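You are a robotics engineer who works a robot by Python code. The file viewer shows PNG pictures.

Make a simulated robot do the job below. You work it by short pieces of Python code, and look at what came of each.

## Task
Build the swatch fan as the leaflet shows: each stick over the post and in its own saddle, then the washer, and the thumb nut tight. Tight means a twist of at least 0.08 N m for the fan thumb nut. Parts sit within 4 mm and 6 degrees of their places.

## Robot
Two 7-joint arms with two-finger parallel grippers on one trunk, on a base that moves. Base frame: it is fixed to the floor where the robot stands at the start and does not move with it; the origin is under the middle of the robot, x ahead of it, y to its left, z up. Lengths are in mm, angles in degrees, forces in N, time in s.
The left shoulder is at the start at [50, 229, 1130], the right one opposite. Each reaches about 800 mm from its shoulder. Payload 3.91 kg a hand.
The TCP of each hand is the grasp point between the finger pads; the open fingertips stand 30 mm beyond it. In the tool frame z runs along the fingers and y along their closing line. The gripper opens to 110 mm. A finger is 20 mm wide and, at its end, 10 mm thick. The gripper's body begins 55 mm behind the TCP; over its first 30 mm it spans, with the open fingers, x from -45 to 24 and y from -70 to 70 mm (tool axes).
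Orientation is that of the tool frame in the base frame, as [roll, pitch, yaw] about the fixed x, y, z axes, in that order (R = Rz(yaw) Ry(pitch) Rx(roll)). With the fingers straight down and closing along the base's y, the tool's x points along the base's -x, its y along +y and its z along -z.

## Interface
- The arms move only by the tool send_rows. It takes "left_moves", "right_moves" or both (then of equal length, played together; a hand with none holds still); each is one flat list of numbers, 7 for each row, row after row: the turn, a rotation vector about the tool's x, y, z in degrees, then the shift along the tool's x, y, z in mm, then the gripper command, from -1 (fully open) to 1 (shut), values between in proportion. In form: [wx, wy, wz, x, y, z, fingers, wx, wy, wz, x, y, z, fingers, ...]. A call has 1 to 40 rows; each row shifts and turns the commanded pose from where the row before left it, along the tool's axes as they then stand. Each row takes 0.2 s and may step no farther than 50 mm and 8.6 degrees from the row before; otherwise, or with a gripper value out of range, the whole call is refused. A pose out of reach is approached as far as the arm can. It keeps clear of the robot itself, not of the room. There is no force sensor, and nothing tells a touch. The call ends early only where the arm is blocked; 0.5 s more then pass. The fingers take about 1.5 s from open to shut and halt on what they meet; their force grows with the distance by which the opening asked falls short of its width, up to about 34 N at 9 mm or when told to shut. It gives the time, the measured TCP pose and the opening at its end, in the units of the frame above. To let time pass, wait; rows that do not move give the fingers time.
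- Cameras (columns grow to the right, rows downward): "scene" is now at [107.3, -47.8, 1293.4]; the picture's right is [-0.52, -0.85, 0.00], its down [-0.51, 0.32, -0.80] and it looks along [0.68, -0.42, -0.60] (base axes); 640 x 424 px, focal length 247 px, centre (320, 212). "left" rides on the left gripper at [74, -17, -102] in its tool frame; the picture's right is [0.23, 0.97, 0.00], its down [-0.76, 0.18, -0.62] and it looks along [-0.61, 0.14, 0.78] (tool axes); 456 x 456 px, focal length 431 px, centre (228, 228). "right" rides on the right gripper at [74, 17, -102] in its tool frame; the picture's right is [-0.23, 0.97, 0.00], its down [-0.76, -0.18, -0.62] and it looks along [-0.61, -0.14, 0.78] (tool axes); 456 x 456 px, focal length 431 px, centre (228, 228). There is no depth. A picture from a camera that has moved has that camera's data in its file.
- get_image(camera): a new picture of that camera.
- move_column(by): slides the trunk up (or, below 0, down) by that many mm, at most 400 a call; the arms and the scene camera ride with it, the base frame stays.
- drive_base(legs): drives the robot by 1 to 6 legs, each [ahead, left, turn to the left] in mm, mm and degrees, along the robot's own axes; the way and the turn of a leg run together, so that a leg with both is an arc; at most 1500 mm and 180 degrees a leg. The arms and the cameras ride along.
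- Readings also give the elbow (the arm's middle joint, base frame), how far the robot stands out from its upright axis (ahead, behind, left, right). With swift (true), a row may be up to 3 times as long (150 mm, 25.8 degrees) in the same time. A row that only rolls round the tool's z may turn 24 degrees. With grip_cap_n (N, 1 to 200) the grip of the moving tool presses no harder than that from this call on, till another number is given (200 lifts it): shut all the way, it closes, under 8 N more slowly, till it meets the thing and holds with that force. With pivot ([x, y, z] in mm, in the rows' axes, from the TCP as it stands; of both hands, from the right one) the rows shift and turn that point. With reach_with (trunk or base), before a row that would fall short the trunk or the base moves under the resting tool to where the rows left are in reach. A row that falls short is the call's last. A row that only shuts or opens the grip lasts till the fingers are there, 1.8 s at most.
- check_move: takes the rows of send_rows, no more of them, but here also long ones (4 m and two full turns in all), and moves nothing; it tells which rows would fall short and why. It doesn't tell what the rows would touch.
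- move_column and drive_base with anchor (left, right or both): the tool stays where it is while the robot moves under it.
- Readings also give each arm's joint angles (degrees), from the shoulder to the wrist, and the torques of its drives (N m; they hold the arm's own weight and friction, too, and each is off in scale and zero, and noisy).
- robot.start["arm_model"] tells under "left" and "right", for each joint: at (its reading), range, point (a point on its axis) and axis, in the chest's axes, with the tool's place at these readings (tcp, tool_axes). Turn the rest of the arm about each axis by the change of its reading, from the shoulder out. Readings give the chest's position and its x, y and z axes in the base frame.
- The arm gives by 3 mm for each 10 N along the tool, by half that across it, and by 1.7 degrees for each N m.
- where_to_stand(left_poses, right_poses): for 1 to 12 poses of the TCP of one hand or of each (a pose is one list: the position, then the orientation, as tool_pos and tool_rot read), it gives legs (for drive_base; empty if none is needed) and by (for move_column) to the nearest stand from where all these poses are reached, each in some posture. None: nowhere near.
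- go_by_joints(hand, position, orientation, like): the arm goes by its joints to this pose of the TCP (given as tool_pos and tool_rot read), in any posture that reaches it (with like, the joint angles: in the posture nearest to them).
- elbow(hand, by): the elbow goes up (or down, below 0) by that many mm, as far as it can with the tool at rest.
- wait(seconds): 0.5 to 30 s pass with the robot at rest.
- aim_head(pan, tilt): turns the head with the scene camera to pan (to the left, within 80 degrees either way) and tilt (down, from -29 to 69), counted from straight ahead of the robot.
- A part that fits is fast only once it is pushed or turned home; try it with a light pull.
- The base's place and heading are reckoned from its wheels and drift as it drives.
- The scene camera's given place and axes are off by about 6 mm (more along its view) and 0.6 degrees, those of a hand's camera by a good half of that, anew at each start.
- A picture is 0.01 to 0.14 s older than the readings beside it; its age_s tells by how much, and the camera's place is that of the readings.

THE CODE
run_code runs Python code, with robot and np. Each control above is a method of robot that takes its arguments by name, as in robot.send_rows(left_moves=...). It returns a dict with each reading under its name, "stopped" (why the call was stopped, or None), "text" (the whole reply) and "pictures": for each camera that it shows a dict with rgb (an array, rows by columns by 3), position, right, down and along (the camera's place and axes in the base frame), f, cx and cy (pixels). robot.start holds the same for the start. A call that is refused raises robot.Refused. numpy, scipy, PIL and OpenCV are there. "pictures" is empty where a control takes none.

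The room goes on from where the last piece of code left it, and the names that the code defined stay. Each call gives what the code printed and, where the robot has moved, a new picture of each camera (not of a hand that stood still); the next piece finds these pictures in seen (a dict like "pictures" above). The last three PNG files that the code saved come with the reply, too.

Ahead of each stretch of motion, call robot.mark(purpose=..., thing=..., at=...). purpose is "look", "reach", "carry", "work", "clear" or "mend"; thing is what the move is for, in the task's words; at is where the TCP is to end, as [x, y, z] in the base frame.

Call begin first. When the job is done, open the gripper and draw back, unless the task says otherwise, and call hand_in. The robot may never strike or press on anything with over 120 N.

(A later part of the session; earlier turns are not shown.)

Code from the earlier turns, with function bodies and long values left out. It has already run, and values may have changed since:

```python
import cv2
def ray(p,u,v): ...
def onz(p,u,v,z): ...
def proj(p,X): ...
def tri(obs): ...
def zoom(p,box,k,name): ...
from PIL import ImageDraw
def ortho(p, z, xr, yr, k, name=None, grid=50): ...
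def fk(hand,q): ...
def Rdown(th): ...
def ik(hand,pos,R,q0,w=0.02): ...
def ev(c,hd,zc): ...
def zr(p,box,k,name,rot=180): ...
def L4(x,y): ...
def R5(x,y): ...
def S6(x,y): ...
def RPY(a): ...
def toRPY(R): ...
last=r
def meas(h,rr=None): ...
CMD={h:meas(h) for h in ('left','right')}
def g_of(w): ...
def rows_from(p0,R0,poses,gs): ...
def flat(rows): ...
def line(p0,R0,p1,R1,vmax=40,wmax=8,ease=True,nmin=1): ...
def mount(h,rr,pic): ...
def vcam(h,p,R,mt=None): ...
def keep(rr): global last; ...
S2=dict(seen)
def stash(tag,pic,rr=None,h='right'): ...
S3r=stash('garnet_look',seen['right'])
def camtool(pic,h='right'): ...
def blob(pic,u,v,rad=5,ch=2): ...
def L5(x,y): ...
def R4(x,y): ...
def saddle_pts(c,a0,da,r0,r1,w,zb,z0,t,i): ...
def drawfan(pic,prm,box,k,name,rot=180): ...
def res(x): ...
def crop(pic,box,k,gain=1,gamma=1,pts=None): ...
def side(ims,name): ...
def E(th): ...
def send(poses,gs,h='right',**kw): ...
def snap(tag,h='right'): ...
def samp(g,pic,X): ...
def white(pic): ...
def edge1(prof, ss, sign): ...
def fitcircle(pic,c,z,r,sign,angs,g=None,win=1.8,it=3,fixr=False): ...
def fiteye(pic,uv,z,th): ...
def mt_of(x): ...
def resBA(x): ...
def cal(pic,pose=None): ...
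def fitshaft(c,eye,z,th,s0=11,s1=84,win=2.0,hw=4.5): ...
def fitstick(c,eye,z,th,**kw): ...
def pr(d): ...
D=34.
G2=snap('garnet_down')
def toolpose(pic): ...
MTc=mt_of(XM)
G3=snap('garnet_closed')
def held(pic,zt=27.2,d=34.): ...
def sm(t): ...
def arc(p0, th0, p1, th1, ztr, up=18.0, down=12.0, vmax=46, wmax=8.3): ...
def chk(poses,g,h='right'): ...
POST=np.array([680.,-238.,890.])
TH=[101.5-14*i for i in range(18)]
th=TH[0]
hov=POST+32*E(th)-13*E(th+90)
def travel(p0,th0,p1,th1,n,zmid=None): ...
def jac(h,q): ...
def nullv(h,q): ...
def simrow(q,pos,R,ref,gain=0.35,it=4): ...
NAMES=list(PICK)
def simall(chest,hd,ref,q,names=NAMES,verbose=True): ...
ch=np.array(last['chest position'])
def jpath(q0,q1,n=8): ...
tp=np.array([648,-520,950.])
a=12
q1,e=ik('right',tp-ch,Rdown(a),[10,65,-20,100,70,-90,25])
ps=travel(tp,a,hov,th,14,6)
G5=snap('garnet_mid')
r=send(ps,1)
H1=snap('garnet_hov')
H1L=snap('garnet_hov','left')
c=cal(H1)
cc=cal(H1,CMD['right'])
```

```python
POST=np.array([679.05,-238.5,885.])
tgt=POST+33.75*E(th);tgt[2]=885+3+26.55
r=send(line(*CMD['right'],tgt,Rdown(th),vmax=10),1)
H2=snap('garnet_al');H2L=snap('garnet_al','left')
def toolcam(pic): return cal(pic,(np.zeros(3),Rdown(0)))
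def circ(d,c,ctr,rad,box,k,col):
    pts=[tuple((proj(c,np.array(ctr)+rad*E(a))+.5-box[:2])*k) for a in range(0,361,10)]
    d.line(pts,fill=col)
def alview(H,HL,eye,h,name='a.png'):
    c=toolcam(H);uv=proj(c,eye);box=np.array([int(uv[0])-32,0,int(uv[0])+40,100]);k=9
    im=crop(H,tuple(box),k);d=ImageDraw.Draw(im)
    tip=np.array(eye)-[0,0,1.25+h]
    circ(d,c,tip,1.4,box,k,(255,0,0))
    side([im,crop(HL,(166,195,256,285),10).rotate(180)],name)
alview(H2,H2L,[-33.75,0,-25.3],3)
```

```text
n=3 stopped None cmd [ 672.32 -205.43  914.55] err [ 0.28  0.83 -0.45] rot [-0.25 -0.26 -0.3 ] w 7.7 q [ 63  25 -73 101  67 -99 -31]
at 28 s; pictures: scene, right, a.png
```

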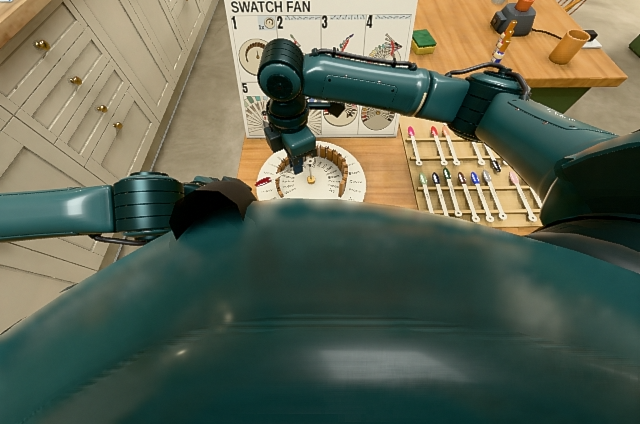

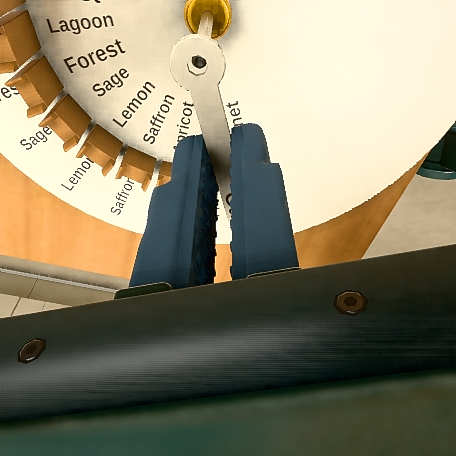

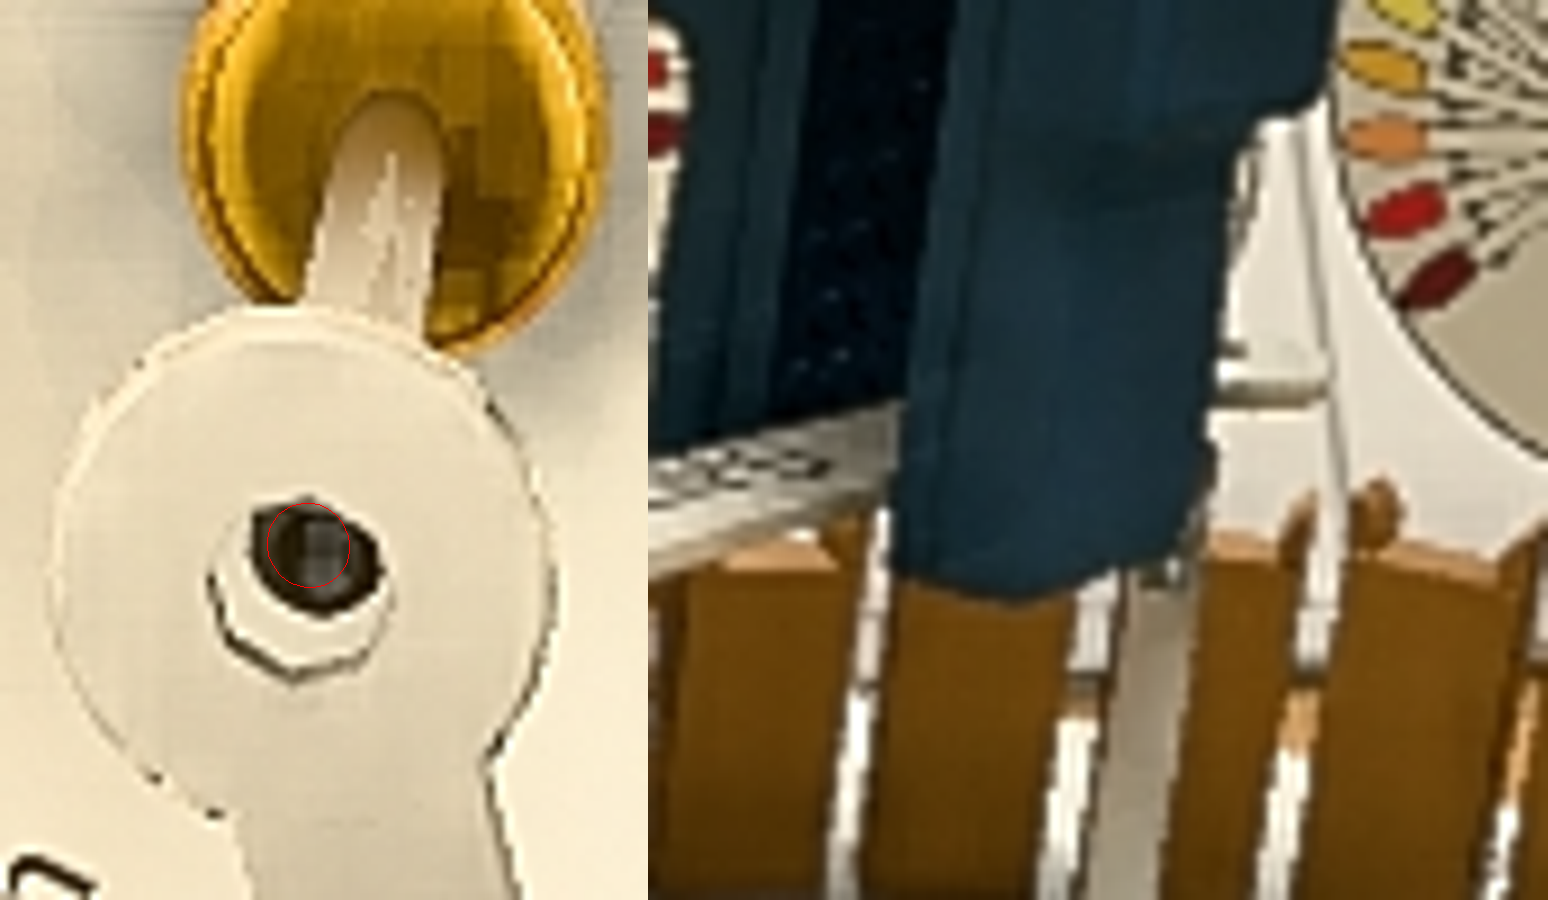

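```python
c=toolcam(H2)
e=onz(c,(int(proj(c,[-33.75,0,-25.3])[0])-32)+318/9-.5,546/9-.5,-25.3-1.25-3.3-0.9)-[-33.75,0,0];print('post-eye in stick frame',e)
corr=e[0]*E(th)+e[1]*E(th+90)
tgt=CMD['right'][0]+corr+[0,0,-13]
r=send(line(*CMD['right'],tgt,Rdown(th),vmax=6),1)
H3=snap('garnet_on');H3L=snap('garnet_on','left')
alview(H3,H3L,[-33.75,0,-25.3],-10)
prmR=((679.1,-238.5),101.5,14,79,86.6,16.2,816,826,2.5)
drawfan(cal(H3,CMD['right']),prmR,(0,0,300,230),4,'b.png',0)
```

```text
post-eye in stick frame [  0.41   0.15 -30.75]
n=3 stopped None cmd [ 672.09 -205.05  901.55] err [ 0.21 -1.25 -0.15] rot [-0.27 -0.16 -0.3 ] w 7.7 q [ 62  25 -74 100  66 -98 -31]
at 29 s; pictures: scene, right, a.png, b.png
```

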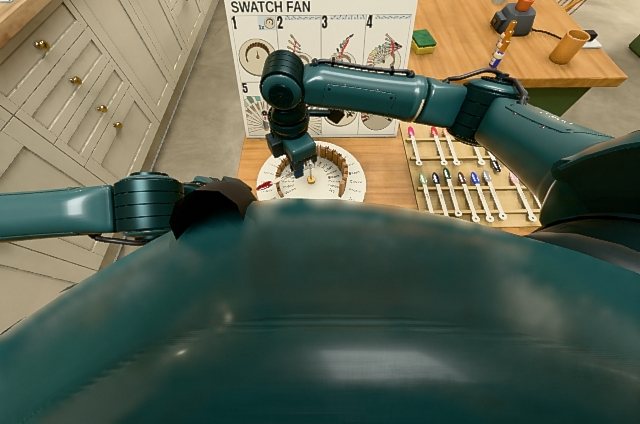

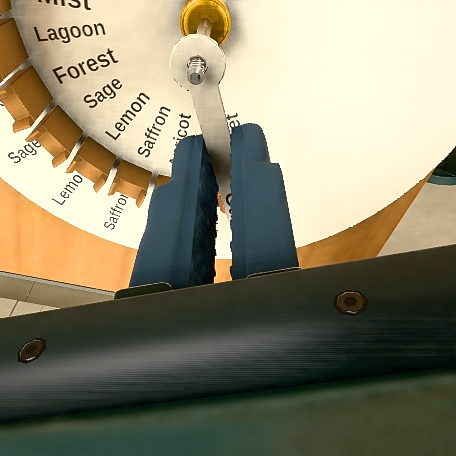

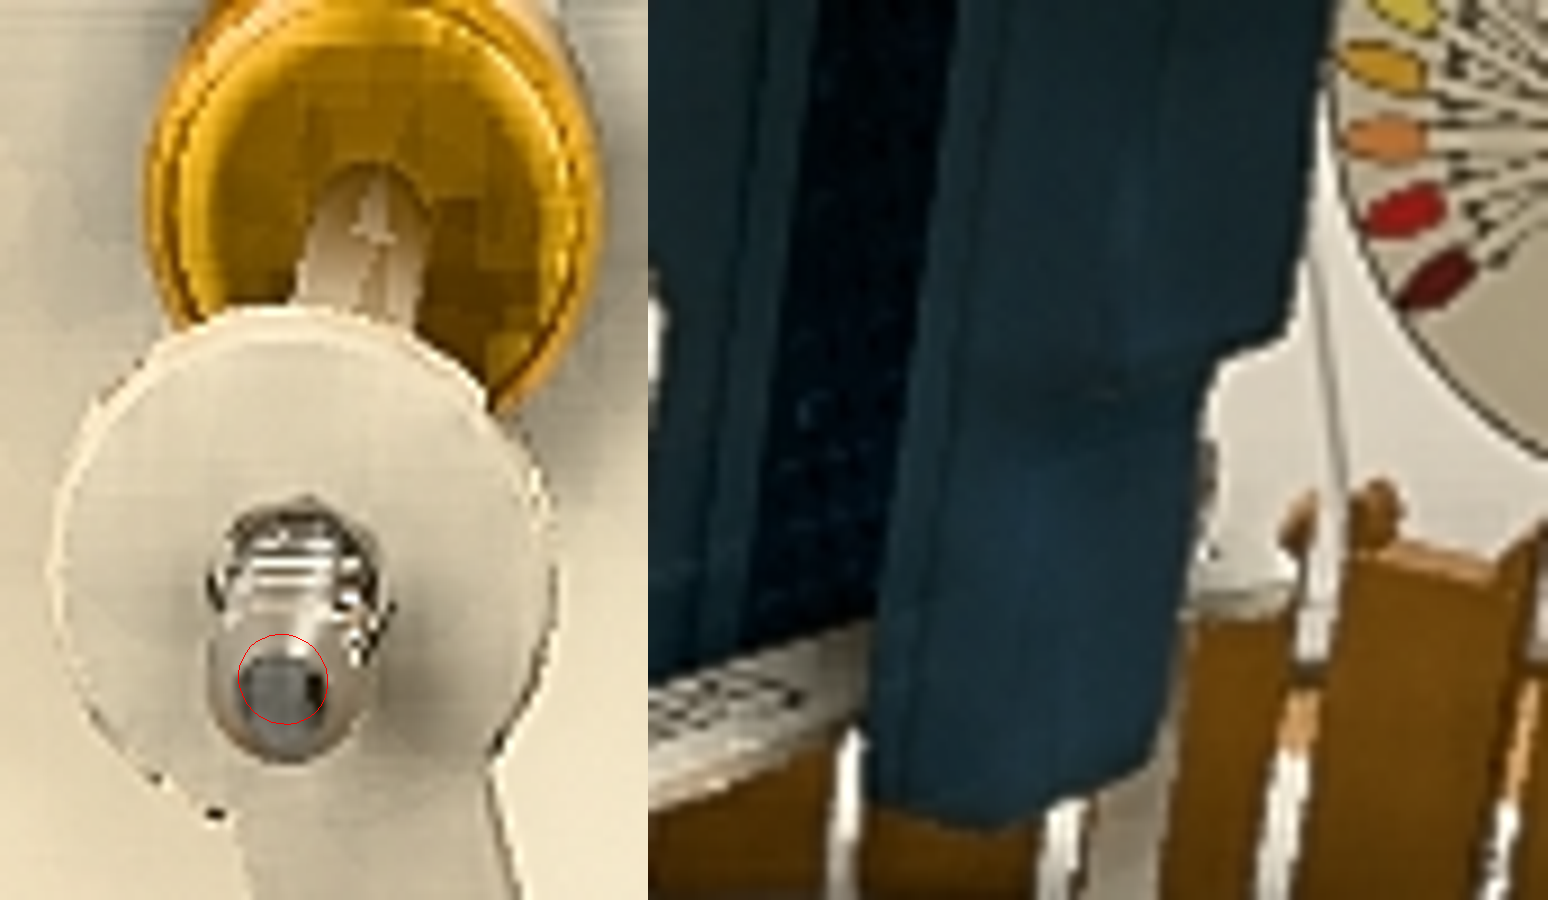

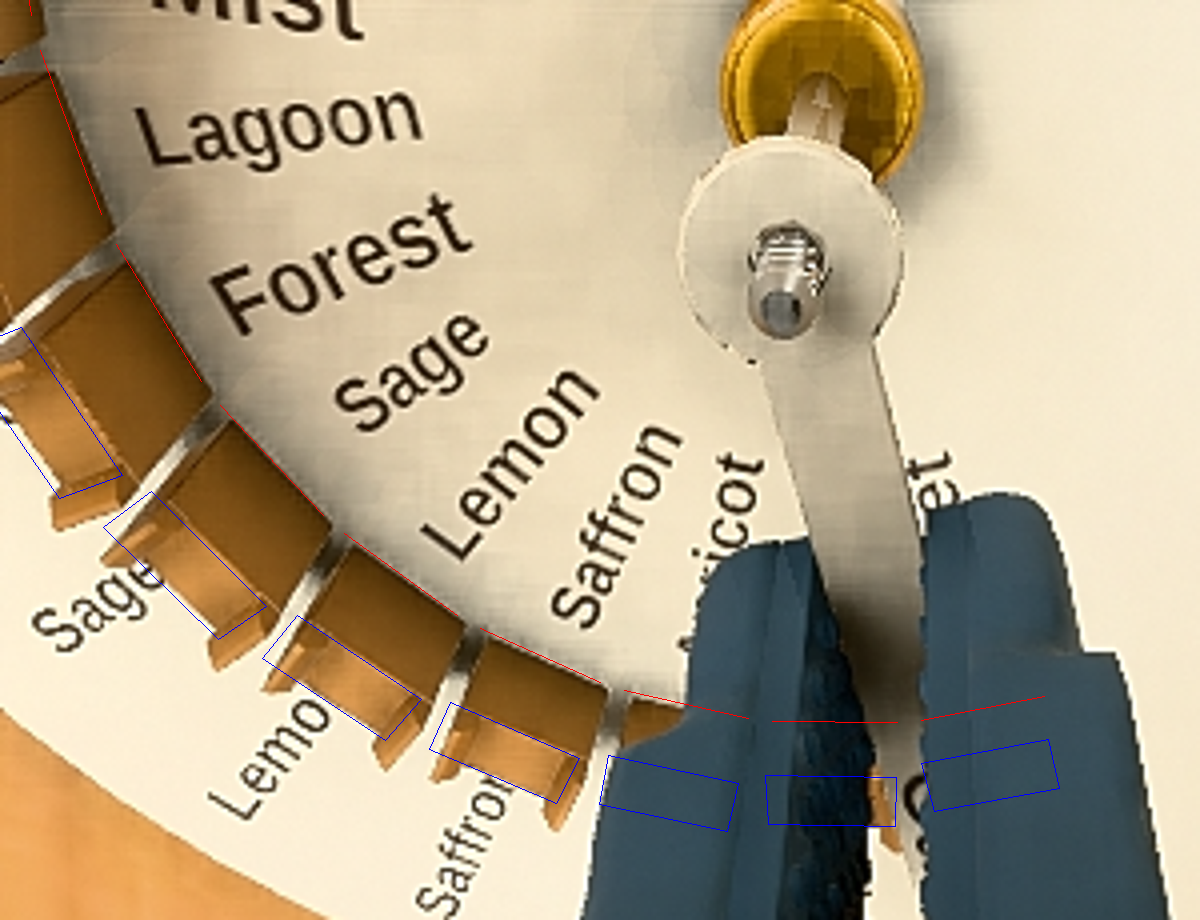

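```python
TH=[102.4-14*i for i in range(18)]
eyeC=CMD['right'][0]-33.75*E(th);th=TH[0]
tgt=eyeC+33.75*E(th);tgt[2]=826+26.55+1.2
robot.mark(purpose="carry",thing="Garnet stick",at=list(map(float,tgt)))
r=send(line(*CMD['right'],tgt,Rdown(th),vmax=13),1)
H4=snap('garnet_seat');H4L=snap('garnet_seat','left')
side([crop(H4,(120,0,320,230),4),crop(H4L,(180,70,380,270),4).rotate(180)],'a.png')
```

```text
n=5 stopped None cmd [ 671.57 -205.16  853.75] err [ 0.53  0.16 -0.55] rot [-0.31  0.03 -0.1 ] w 7.7 q [ 58  24 -77  96  61 -93 -34]
at 30 s; pictures: scene, right, a.png
```

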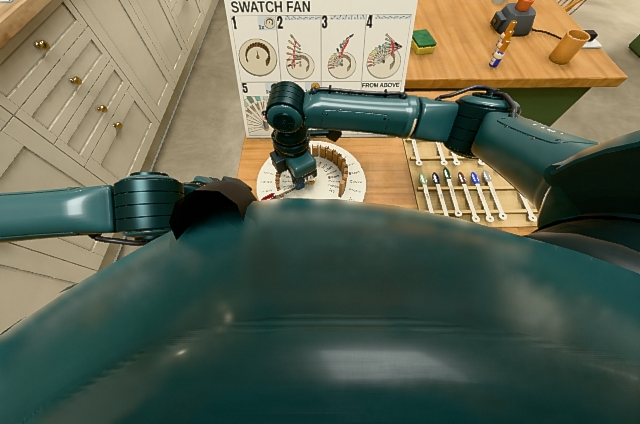

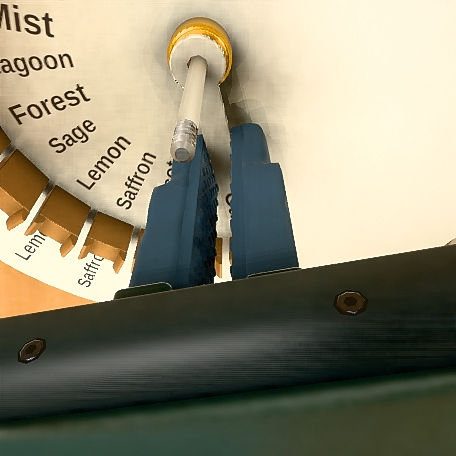

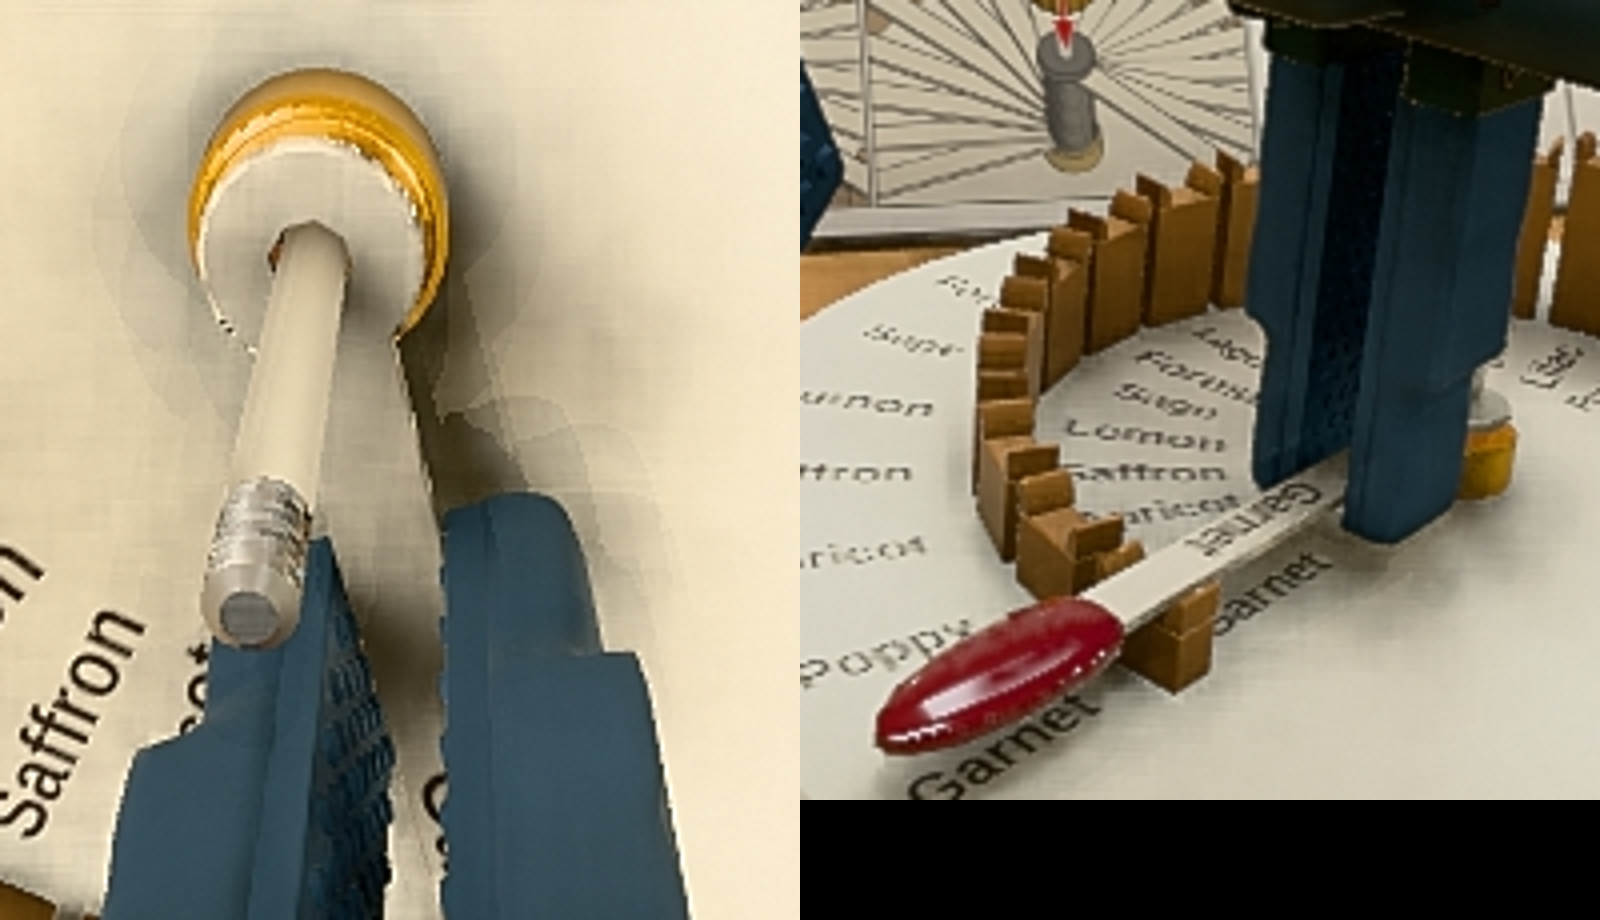

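```python
robot.mark(purpose="clear",thing="Garnet stick",at=list(map(float,CMD['right'][0])))
r=send([CMD['right']],g_of(23))
H5=snap('garnet_rel');H5L=snap('garnet_rel','left')
side([crop(H4L,(190,80,360,200),4).rotate(180),crop(H5L,(190,80,360,200),4).rotate(180)],'a.png')
def pitchz(pic,zt=26.5,d=34,ks=(-1,0,1,2)):
    c=toolcam(pic);es=[]
    for k in ks:
        try:
            h,o=fiteye(c,proj(c,[-d,32*k,-zt]),-zt,0)
            if o[3]>22 and o[2]<0.12 and abs(o[1]-8.35)<0.4: es.append((k,*((h[0]+o[0])/2),o[1]))
        except Exception as ex: pass
    es=np.array(es);H=MTc[0][2]*-1+zt
    zr_=H*8.36/es[:,3].mean()-(H-zt)
    zp=H*31.9/np.polyfit(es[:,0],es[:,2],1)[0]-(H-zt) if len(es)>1 else np.nan
    return es,zp,zr_
print(pitchz(G3),pitchz(G2,28.5))
def trap(n,acc):
    v=np.minimum(1,np.minimum((np.arange(n)+0.6)/acc,(n-np.arange(n)-0.4)/acc));return np.cumsum(v)/v.sum()
def trip(p0,th0,p1,th1,ztr,nup,lag,ndown,lead,vmax=47,wmax=8.45):
    # nup rows of rise, the travel starts after lag rows and ends lead rows before the end, ndown rows of sinking
    d=np.linalg.norm((p1-p0)[:2]);a=abs(th1-th0)
    for n in range(2,45):
        s_=trap(n,2.5);ds=np.diff(np.r_[0,s_]).max()
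        N=max(lag+n+lead,nup+ndown);S=np.r_[np.zeros(lag),s_,np.ones(N-lag-n)]
        k=np.arange(1,N+1)
        z=p0[2]+(ztr-p0[2])*sm(0.12+0.88*k/nup)+(p1[2]-ztr)*sm((k-(N-ndown))/ndown)
        Pn=np.c_[p0[:2]+(p1-p0)[:2]*S[:,None],z]
        if np.linalg.norm(np.diff(np.r_[[p0],Pn],axis=0),axis=1).max()<=49.5 and ds*d<=vmax and ds*a<=wmax: break
    return [(Pn[i],Rdown(th0+(th1-th0)*S[i])) for i in range(N)]
STK={}
# eyes in the world frame from the calibrated views
for nm,pic,uv,t_ in [('Poppy',S3r,(332,41.1),-17),('Apricot',S3r,(273,54.9),-17),('Saffron',S3r,(161.5,81),-17),('Iris',S3r,(57.7,105.4),-17),('Lemon',S3r,(9.5,117),-17),('Jet',S3r,R4(928,299),167)]:
    STK[nm]=(onz(cal(pic),*uv,817.3),t_)
STK['Lagoon']=(onz(cal(S3r),*R4(460,206),809),-107)
print(STK)
e_,t_=STK['Poppy'];tgt=e_+D*E(t_)+[-1.2,0,26.5]
ps=trip(CMD['right'][0],th,tgt,t_,935,3,2,5,2)
print(np.array([p_ for p_,_ in ps]));print(chk(ps,g_of(23)))
```

```text
n=1 stopped None cmd [ 671.57 -205.16  853.75] err [ 0.53  0.16 -0.65] rot [-0.31  0.03 -0.1 ] w 22.5 q [ 58  24 -77  96  61 -93 -34]
(array([[ -1.  , -33.3 , -33.01,   8.64],
       [  0.  , -33.29,  -0.05,   8.5 ],
       [  1.  , -33.37,  31.59,   8.55]]), np.float64(24.872409233779535), np.float64(23.426957440021397)) (array([[ -1.  , -33.18, -30.62,   8.35],
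       [  0.  , -33.05,   1.23,   8.35],
       [  1.  , -32.88,  33.13,   8.39]]), np.float64(28.607002343043376), np.float64(28.396563660028505))
{'Poppy': (array([ 630.14, -578.36,  817.3 ]), -17), 'Apricot': (array([ 620.87, -608.72,  817.3 ]), -17), 'Saffron': (array([ 602.31, -669.51,  817.3 ]), -17), 'Iris': (array([ 583.75, -730.53,  817.3 ]), -17), 'Lemon': (array([ 574.77, -760.59,  817.3 ]), -17), 'Jet': (array([ 689.2 , -726.29,  817.3 ]), 167), 'Lagoon': (array([ 758.22, -665.73,  809.  ]), -107)}
[[ 671.57 -205.16  883.92]
 [ 671.57 -205.16  918.13]
 [ 671.41 -211.39  935.  ]
 [ 670.97 -228.    935.  ]
 [ 670.28 -253.96  935.  ]
 [ 669.6  -279.92  935.  ]
 [ 668.91 -305.88  935.  ]
 [ 668.23 -331.83  935.  ]
 [ 667.54 -357.79  935.  ]
 [ 666.86 -383.75  935.  ]
 [ 666.17 -409.71  935.  ]
 [ 665.49 -435.67  935.  ]
 [ 664.8  -461.62  935.  ]
 [ 664.12 -487.58  935.  ]
 [ 663.43 -513.54  935.  ]
 [ 662.75 -539.5   935.  ]
 [ 662.06 -565.45  925.52]
 [ 661.62 -582.07  902.9 ]
 [ 661.46 -588.3   875.9 ]
 [ 661.46 -588.3   853.28]
 [ 661.46 -588.3   843.8 ]]
every row is in reach
at 31 s; pictures: scene, right, a.png
```

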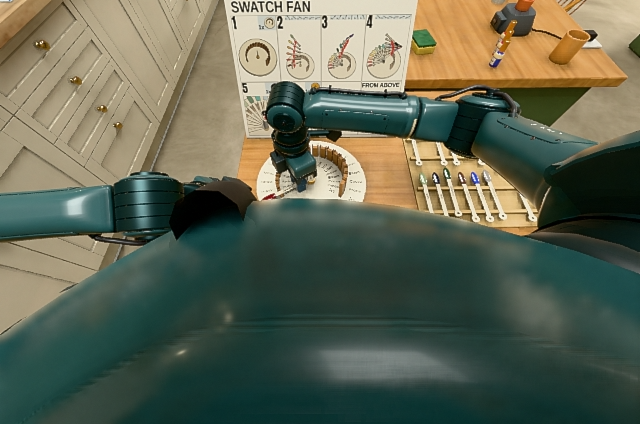

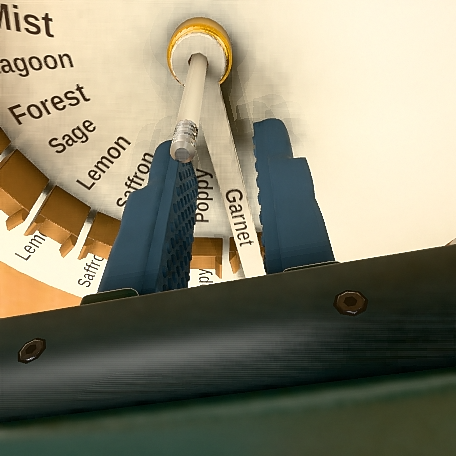

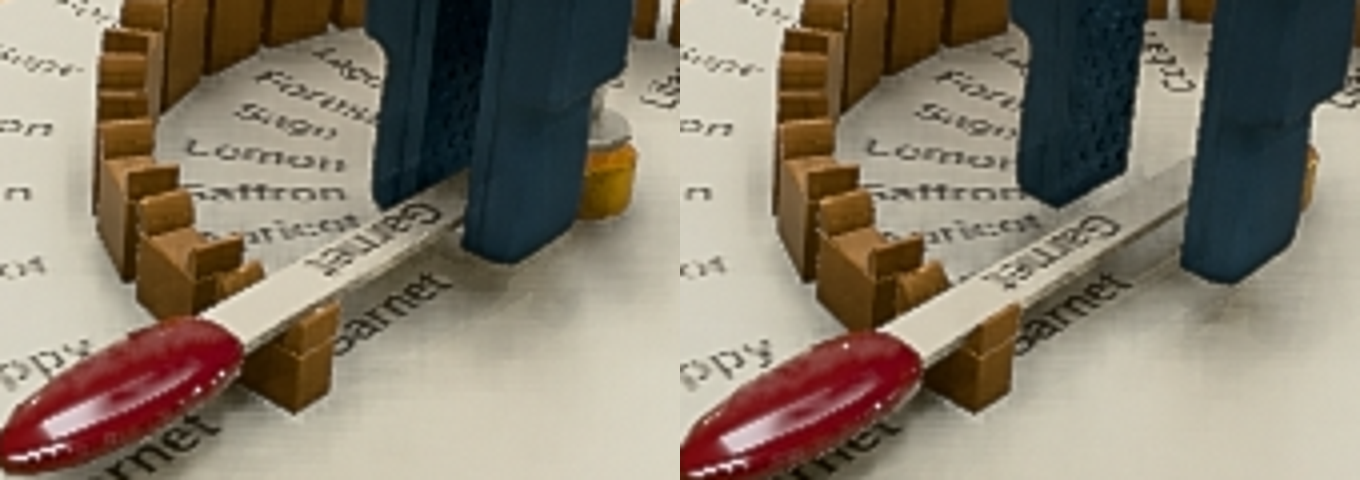

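```python
robot.mark(purpose="reach",thing="Poppy stick",at=list(map(float,tgt)))
r=send(ps,g_of(23))
def atpick(nm,zt=26.5):
    pic=snap(nm+'_down')
    es,zp,zr_=pitchz(pic,zt,ks=(-2,-1,0,1,2))
    print(es.tolist() if len(es)<0 else np.round(es,2).tolist(),'z pitch %.1f ring %.1f read %.1f'%(zp,zr_,pic['rd'][0][2]-STK[nm][0][2]))
    z=zp if np.isfinite(zp) else zr_
    st=fitstick(toolcam(pic),np.array([-34,0,-z]),-z,0);pr(st)
    return pic,st
pic,st=atpick('Poppy')
```

```text
n=21 stopped None cmd [ 661.46 -588.3   843.8 ] err [-0.36 -1.5   1.1 ] rot [0.18 0.26 0.1 ] w 22.5 q [ 40  71 -56  91  76 -77  33]
Traceback (most recent call last):
  File "code39", line 11, in <module>
    pic,st=atpick('Poppy')
           ~~~~~~^^^^^^^^^
  File "code39", line 6, in atpick
    es,zp,zr_=pitchz(pic,zt,ks=(-2,-1,0,1,2))
              ~~~~~~^^^^^^^^^^^^^^^^^^^^^^^^^
  File "code38", line 14, in pitchz
    zr_=H*8.36/es[:,3].mean()-(H-zt)
               ~~^^^^^
IndexError: too many indices for array: array is 1-dimensional, but 2 were indexed
at 35 s; pictures: scene, right
```

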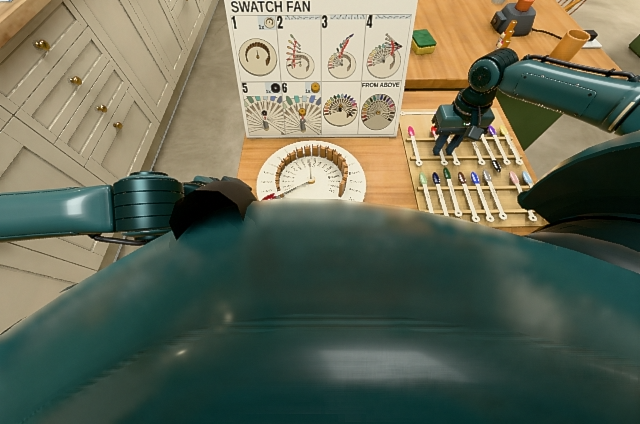

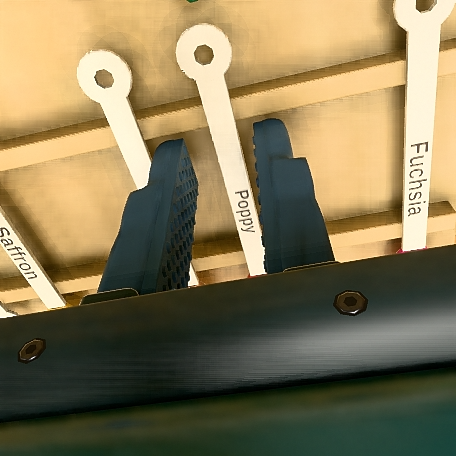

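```python
def findeye(c,guess,z,th,rng=7):
    g=white(c);k=2;n=int((rng+12)*k)
    a=np.arange(-n,n+1)/k;X,Y=np.meshgrid(a,a,indexing='ij')
    I=samp(g,c,np.stack([guess[0]+X,guess[1]+Y,np.full_like(X,z)],-1));I=np.where(np.isnan(I),np.nanmedian(I) if np.isfinite(I).any() else 0,I).astype(np.float32)
    b=np.arange(-11*k,11*k+1)/k;U,V=np.meshgrid(b,b,indexing='ij');rr=np.hypot(U,V);e=E(th)
    al=U*e[0]+V*e[1];la=-U*e[1]+V*e[0]
    Tm=(((rr>3)&(rr<8.3))|((al>3)&(np.abs(la)<4.3))).astype(np.float32)
    M=cv2.matchTemplate(I,Tm,cv2.TM_CCOEFF_NORMED);i,j=np.unravel_index(M.argmax(),M.shape)
    return np.array([guess[0]+a[i+11*k],guess[1]+a[j+11*k],z]),M.max()
def pitchz(pic,zt=26.5,d=34,ks=(-1,0,1,2)):
    c=toolcam(pic);es=[]
    e0,_=findeye(c,[-d,0],-zt,0)
    for k in ks:
        try:
            e,sc=findeye(c,e0+[0,32*k,0],-zt,0,rng=5)
            if sc<0.5: continue
            h,o=fiteye(c,proj(c,e),-zt,0)
            if o[3]>22 and o[2]<0.14 and abs(o[1]-8.35)<0.45: es.append((k,*((h[0]+o[0])/2),o[1]))
        except Exception as ex: pass
    es=np.array(es);H=MTc[0][2]*-1+zt
    zr_=H*8.36/es[:,3].mean()-(H-zt)
    zp=H*31.9/np.polyfit(es[:,0],es[:,2],1)[0]-(H-zt) if len(es)>1 else np.nan
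    return es,zp,zr_
def atpick(nm,zt=26.5,pic=None):
    pic=pic or snap(nm+'_down')
    es,zp,zr_=pitchz(pic,zt,ks=(-2,-1,0,1,2))
    zd=pic['rd'][0][2]-STK[nm][0][2]
    print(np.round(es,2).tolist(),'z pitch %.1f ring %.1f read %.1f'%(zp,zr_,zd))
    z=np.nanmedian([zp,zr_,zd])
    c=toolcam(pic);st=fitstick(c,findeye(c,[-34,0],-z,0)[0],-z,0);pr(st)
    return pic,st
pic,st=atpick('Poppy')
```

```text
[[-1.0, -35.9, -29.04, 8.39], [0.0, -35.94, 2.53, 8.26]] z pitch 27.9 ring 27.1 read 27.6
{'eye': [-35.63, 2.39, -27.6], 'hole': [-35.49, 2.35], 'rh': 2.92, 'ro': 8.33, 'dho': [0.27, -0.08], 'th': -0.19, 'off': -0.0, 'w': 8.81, 'n': 52, 'mad': 0.05}
at 35 s; pictures: none, as the robot has not moved
```

```python
def cur_th():
    x=-CMD['right'][1][:,0];return np.degrees(np.arctan2(x[1],x[0]))
def grasp(nm,st,zwant=26.8,d=34.,w=23,dth=None):
    th0=cur_th();p0=CMD['right'][0]
    dth=st['th'] if dth is None else dth
    g=st['eye']+d*E(dth)
    tgt=p0+g[0]*E(th0)+g[1]*E(th0+90)+[0,0,st['eye'][2]+zwant]
    if abs(g[0])<2.5: tgt=tgt-g[0]*E(th0)*1.0   # the place along the stick is free
    R_=Rdown(th0+dth)
    robot.mark(purpose="reach",thing=nm+" stick",at=list(map(float,tgt)))
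    if np.linalg.norm(tgt-p0)<0.9 and abs(dth)<1: r=send([CMD['right']],1,grip_cap_n=18)
    else: r=send([(tgt,R_),(tgt,R_)],[g_of(w),1],grip_cap_n=18)
    pic=snap(nm+'_closed')
    es,zp,zr_=pitchz(pic,zwant,d,ks=(-2,-1,0,1,2))
    zd=pic['rd'][0][2]-STK[nm][0][2]
    oth=es[es[:,0]!=0]
    print(np.round(es,2).tolist(),'z pitch %.1f ring %.1f read %.1f'%(zp,zr_,zd))
    return pic,(zp,zr_,zd)
def heldfit(pic,zt,d=34):
    c=toolcam(pic);st=fitstick(c,findeye(c,[-d,0],-zt,0)[0],-zt,0,s0=10,s1=24);pr(st);return st
SEAT0=825.4
def carry_plan(i,eye,gap=4.0,th_from=None,th_to=None,ztr=935):
    th=TH[i] if th_to is None else th_to
    tgt=POST-eye[0]*E(th)-eye[1]*E(th+90);tgt[2]=POST[2]+gap+1.25-eye[2]
    th0=cur_th() if th_from is None else th_from
    return trip(CMD['right'][0],th0,tgt,th,ztr,4,1,3,1),tgt
pic,zz=grasp('Poppy',st)
hs=heldfit(pic,np.nanmedian(zz))
ps,tgt=carry_plan(1,hs['eye']);print(np.array([p_ for p_,_ in ps]));print(chk(ps,1))
```

```text
n=2 stopped None cmd [ 662.12 -586.12  843.  ] err [ 0.58 -1.58  0.4 ] rot [ 0.18  0.26 -0.21] w 7.8 q [ 40  71 -56  91  75 -77  34]
[[-1.0, -35.38, -32.78, 8.44], [0.0, -35.66, 0.1, 8.38]] z pitch 22.9 ring 26.0 read 26.1
{'eye': [-35.87, 0.21, -26.04], 'hole': [-35.79, 0.14], 'rh': 2.92, 'ro': 8.33, 'dho': [0.16, -0.13], 'th': -0.18, 'off': 0.0, 'w': 8.8, 'n': 18, 'mad': 0.04}
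[[ 662.12 -586.12  867.67]
 [ 662.47 -578.9   897.24]
 [ 663.38 -559.67  923.6 ]
 [ 664.8  -529.62  935.  ]
 [ 666.22 -499.57  935.  ]
 [ 667.64 -469.51  935.  ]
 [ 669.06 -439.46  935.  ]
 [ 670.48 -409.41  935.  ]
 [ 671.9  -379.35  935.  ]
 [ 673.32 -349.3   935.  ]
 [ 674.75 -319.25  935.  ]
 [ 676.17 -289.2   935.  ]
 [ 677.59 -259.14  935.  ]
 [ 679.01 -229.09  935.  ]
 [ 679.92 -209.86  930.15]
 [ 680.26 -202.65  921.14]
 [ 680.26 -202.65  916.29]]
every row is in reach
at 37 s; pictures: scene, right
```

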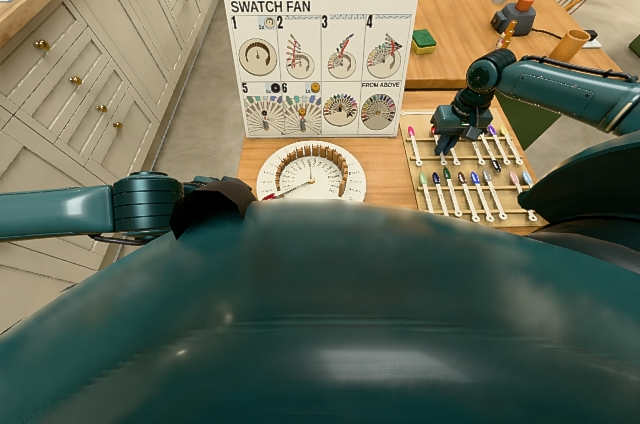

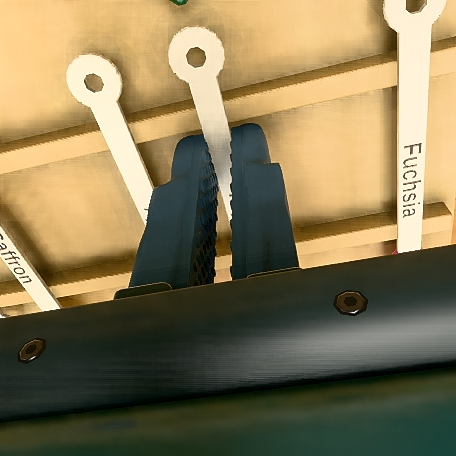

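```python
def alview(H,HL,eye,h,name='a.png'):
    c=toolcam(H);uv=proj(c,eye);box=np.array([int(uv[0])-32,0,int(uv[0])+40,100]);k=10
    im=crop(H,tuple(box),k);d=ImageDraw.Draw(im)
    ctr=np.array(eye)-[0,0,1.25+h+0.9]
    pts=[tuple((proj(c,ctr+2.4*E(a))+.5-box[:2])*k) for a in range(0,361,10)]
    for p_ in pts[::2]: d.ellipse([p_[0]-1.5,p_[1]-1.5,p_[0]+1.5,p_[1]+1.5],fill=(255,0,0))
    uvc=proj(c,ctr);print('expected post outline centre in crop',np.round((uvc+.5-box[:2])*k))
    side([im,crop(HL,(166,190,256,290),10).rotate(180)],name)
    global ALV; ALV=(c,box,k,ctr)
def post_from_crop(x,y):
    c,box,k,ctr=ALV
    e=onz(c,box[0]+x/k-.5,box[1]+y/k-.5,ctr[2])-ctr;print('post - eye',e[:2]);return e
def carry(nm,ps,tgt,hs,gap=4.0):
    robot.mark(purpose="carry",thing=nm+" stick",at=list(map(float,tgt)))
    r=send(ps,1)
    H=snap(nm+'_al');HL=snap(nm+'_al','left')
    alview(H,HL,hs['eye'],gap+r['right_tool_pos'][2]-tgt[2])
    return H,HL
H,HL=carry('Poppy',ps,tgt,hs)
```

```text
n=17 stopped None cmd [ 680.26 -202.65  916.29] err [ 0.74 -0.75 -0.79] rot [0.21 0.19 0.  ] w 7.8 q [ 64  24 -72  99  68 -99 -19]
expected post outline centre in crop [344. 516.]
at 40 s; pictures: scene, right, a.png
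```

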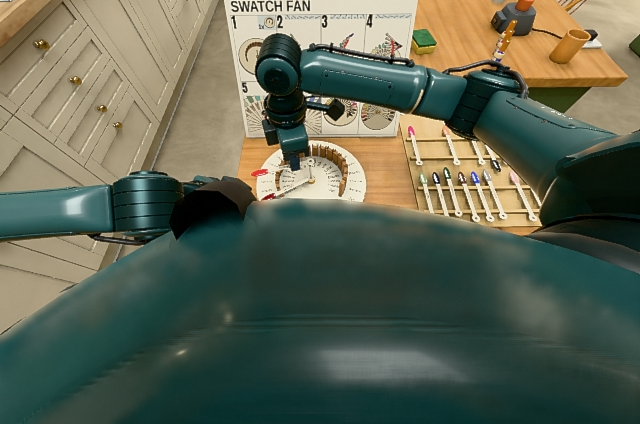

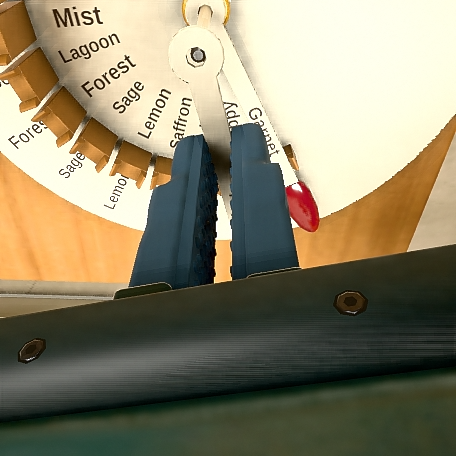

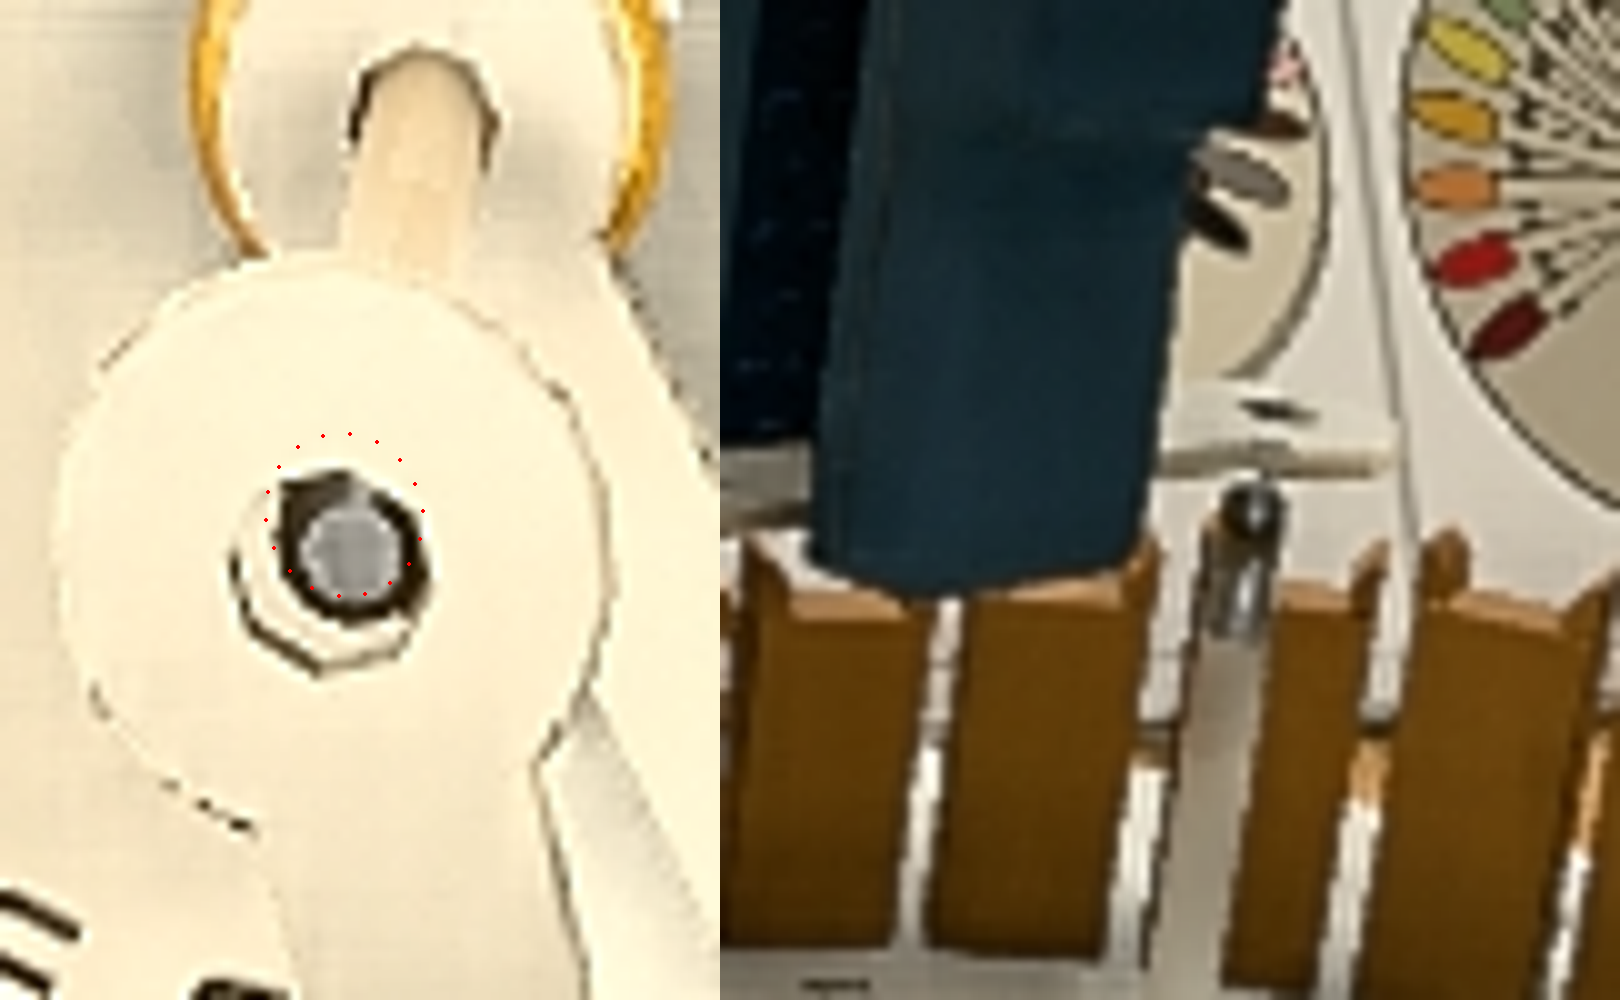

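```python
def thread(nm,x,y,hs,depth=11,gap=4.0):
    e=post_from_crop(x,y);th=cur_th();p0,R0=CMD['right']
    p1=p0+e[0]*E(th)+e[1]*E(th+90)
    ps=[(p1+[0,0,-1],R0),(p1+[0,0,-4],R0),(p1+[0,0,-8],R0),(p1+[0,0,-depth],R0)]
    r=send(ps,1)
    H=snap(nm+'_on');HL=snap(nm+'_on','left')
    alview(H,HL,hs['eye'],gap-depth)
    return H,HL
H,HL=thread('Poppy',352,546,hs)
```

```text
post - eye [ 0.9 -0. ]
n=4 stopped None cmd [ 680.29 -201.75  905.29] err [ 0.51 -0.75 -0.49] rot [0.21 0.19 0.  ] w 7.8 q [ 63  24 -73  98  66 -98 -19]
expected post outline centre in crop [322. 625.]
at 42 s; pictures: scene, right, a.png
```

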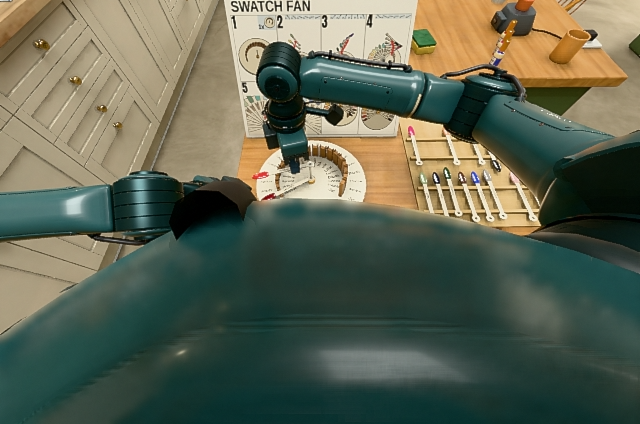

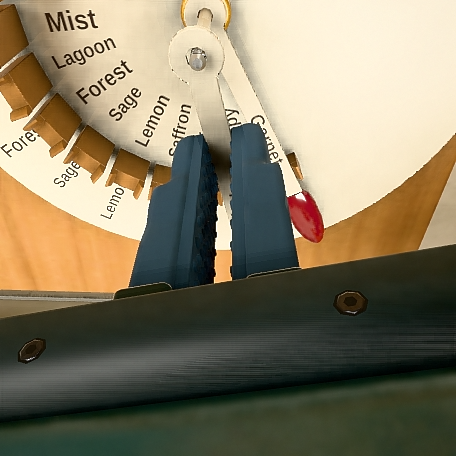

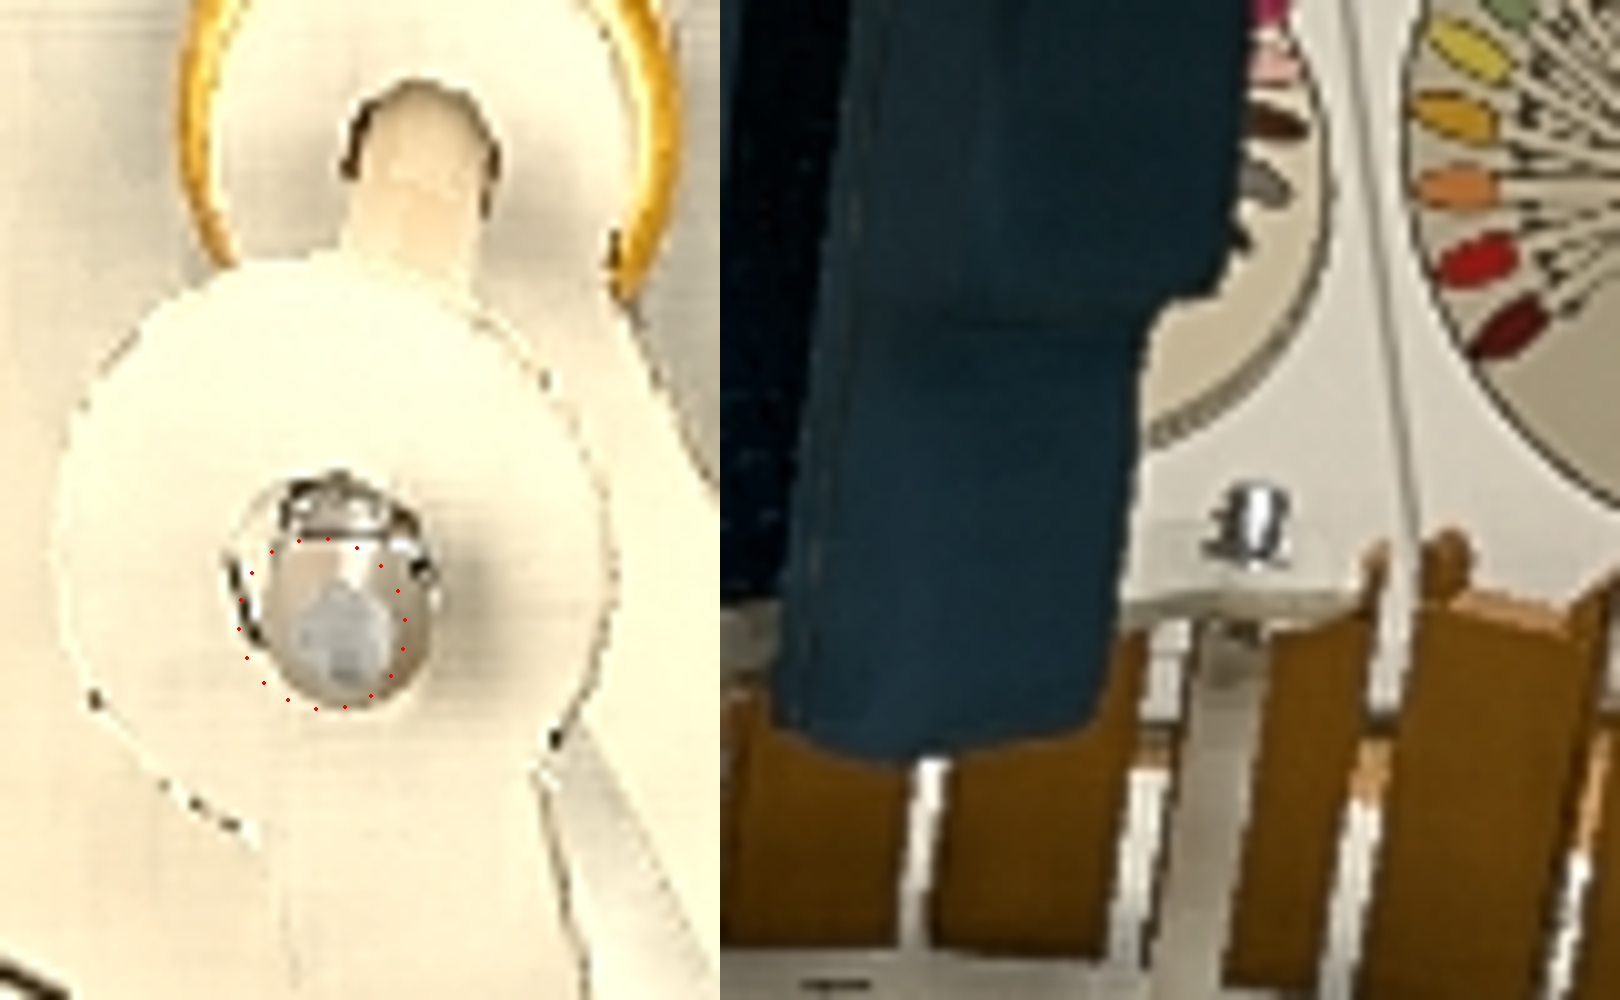

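```python
def seatview(H,HL,name='a.png'):
    side([crop(H,(90,0,340,270),3),crop(HL,(70,70,370,290),4).rotate(180)],name)
def lower(nm,x,y,clear=0.7,dth=0,hs=None):
    i=NAMES.index(nm);e=post_from_crop(x,y)*0.8;th=cur_th();p0,R0=CMD['right']
    p1=p0+e[0]*E(th)+e[1]*E(th+90)
    if dth: p1=p1+hs['eye'][0]*E(th)-hs['eye'][0]*E(th+dth)
    p1[2]=SEAT0+2.5*i+30+clear-0.5*(last['right_tool_pos'][2]-p0[2])
    robot.mark(purpose="carry",thing=nm+" stick",at=list(map(float,p1)))
    r=send(line(p0,R0,p1,Rdown(th+dth),vmax=14,nmin=2),1)
    H=snap(nm+'_seat');HL=snap(nm+'_seat','left');seatview(H,HL)
    return H,HL
H,HL=lower('Poppy',346,623)
```

```text
post - eye [0.09 0.69]
n=5 stopped None cmd [ 679.74 -201.66  858.84] err [ 0.66 -1.04 -0.44] rot [0.31 0.19 0.  ] w 7.8 q [ 59  24 -76  95  62 -93 -21]
at 43 s; pictures: scene, right, a.png
```

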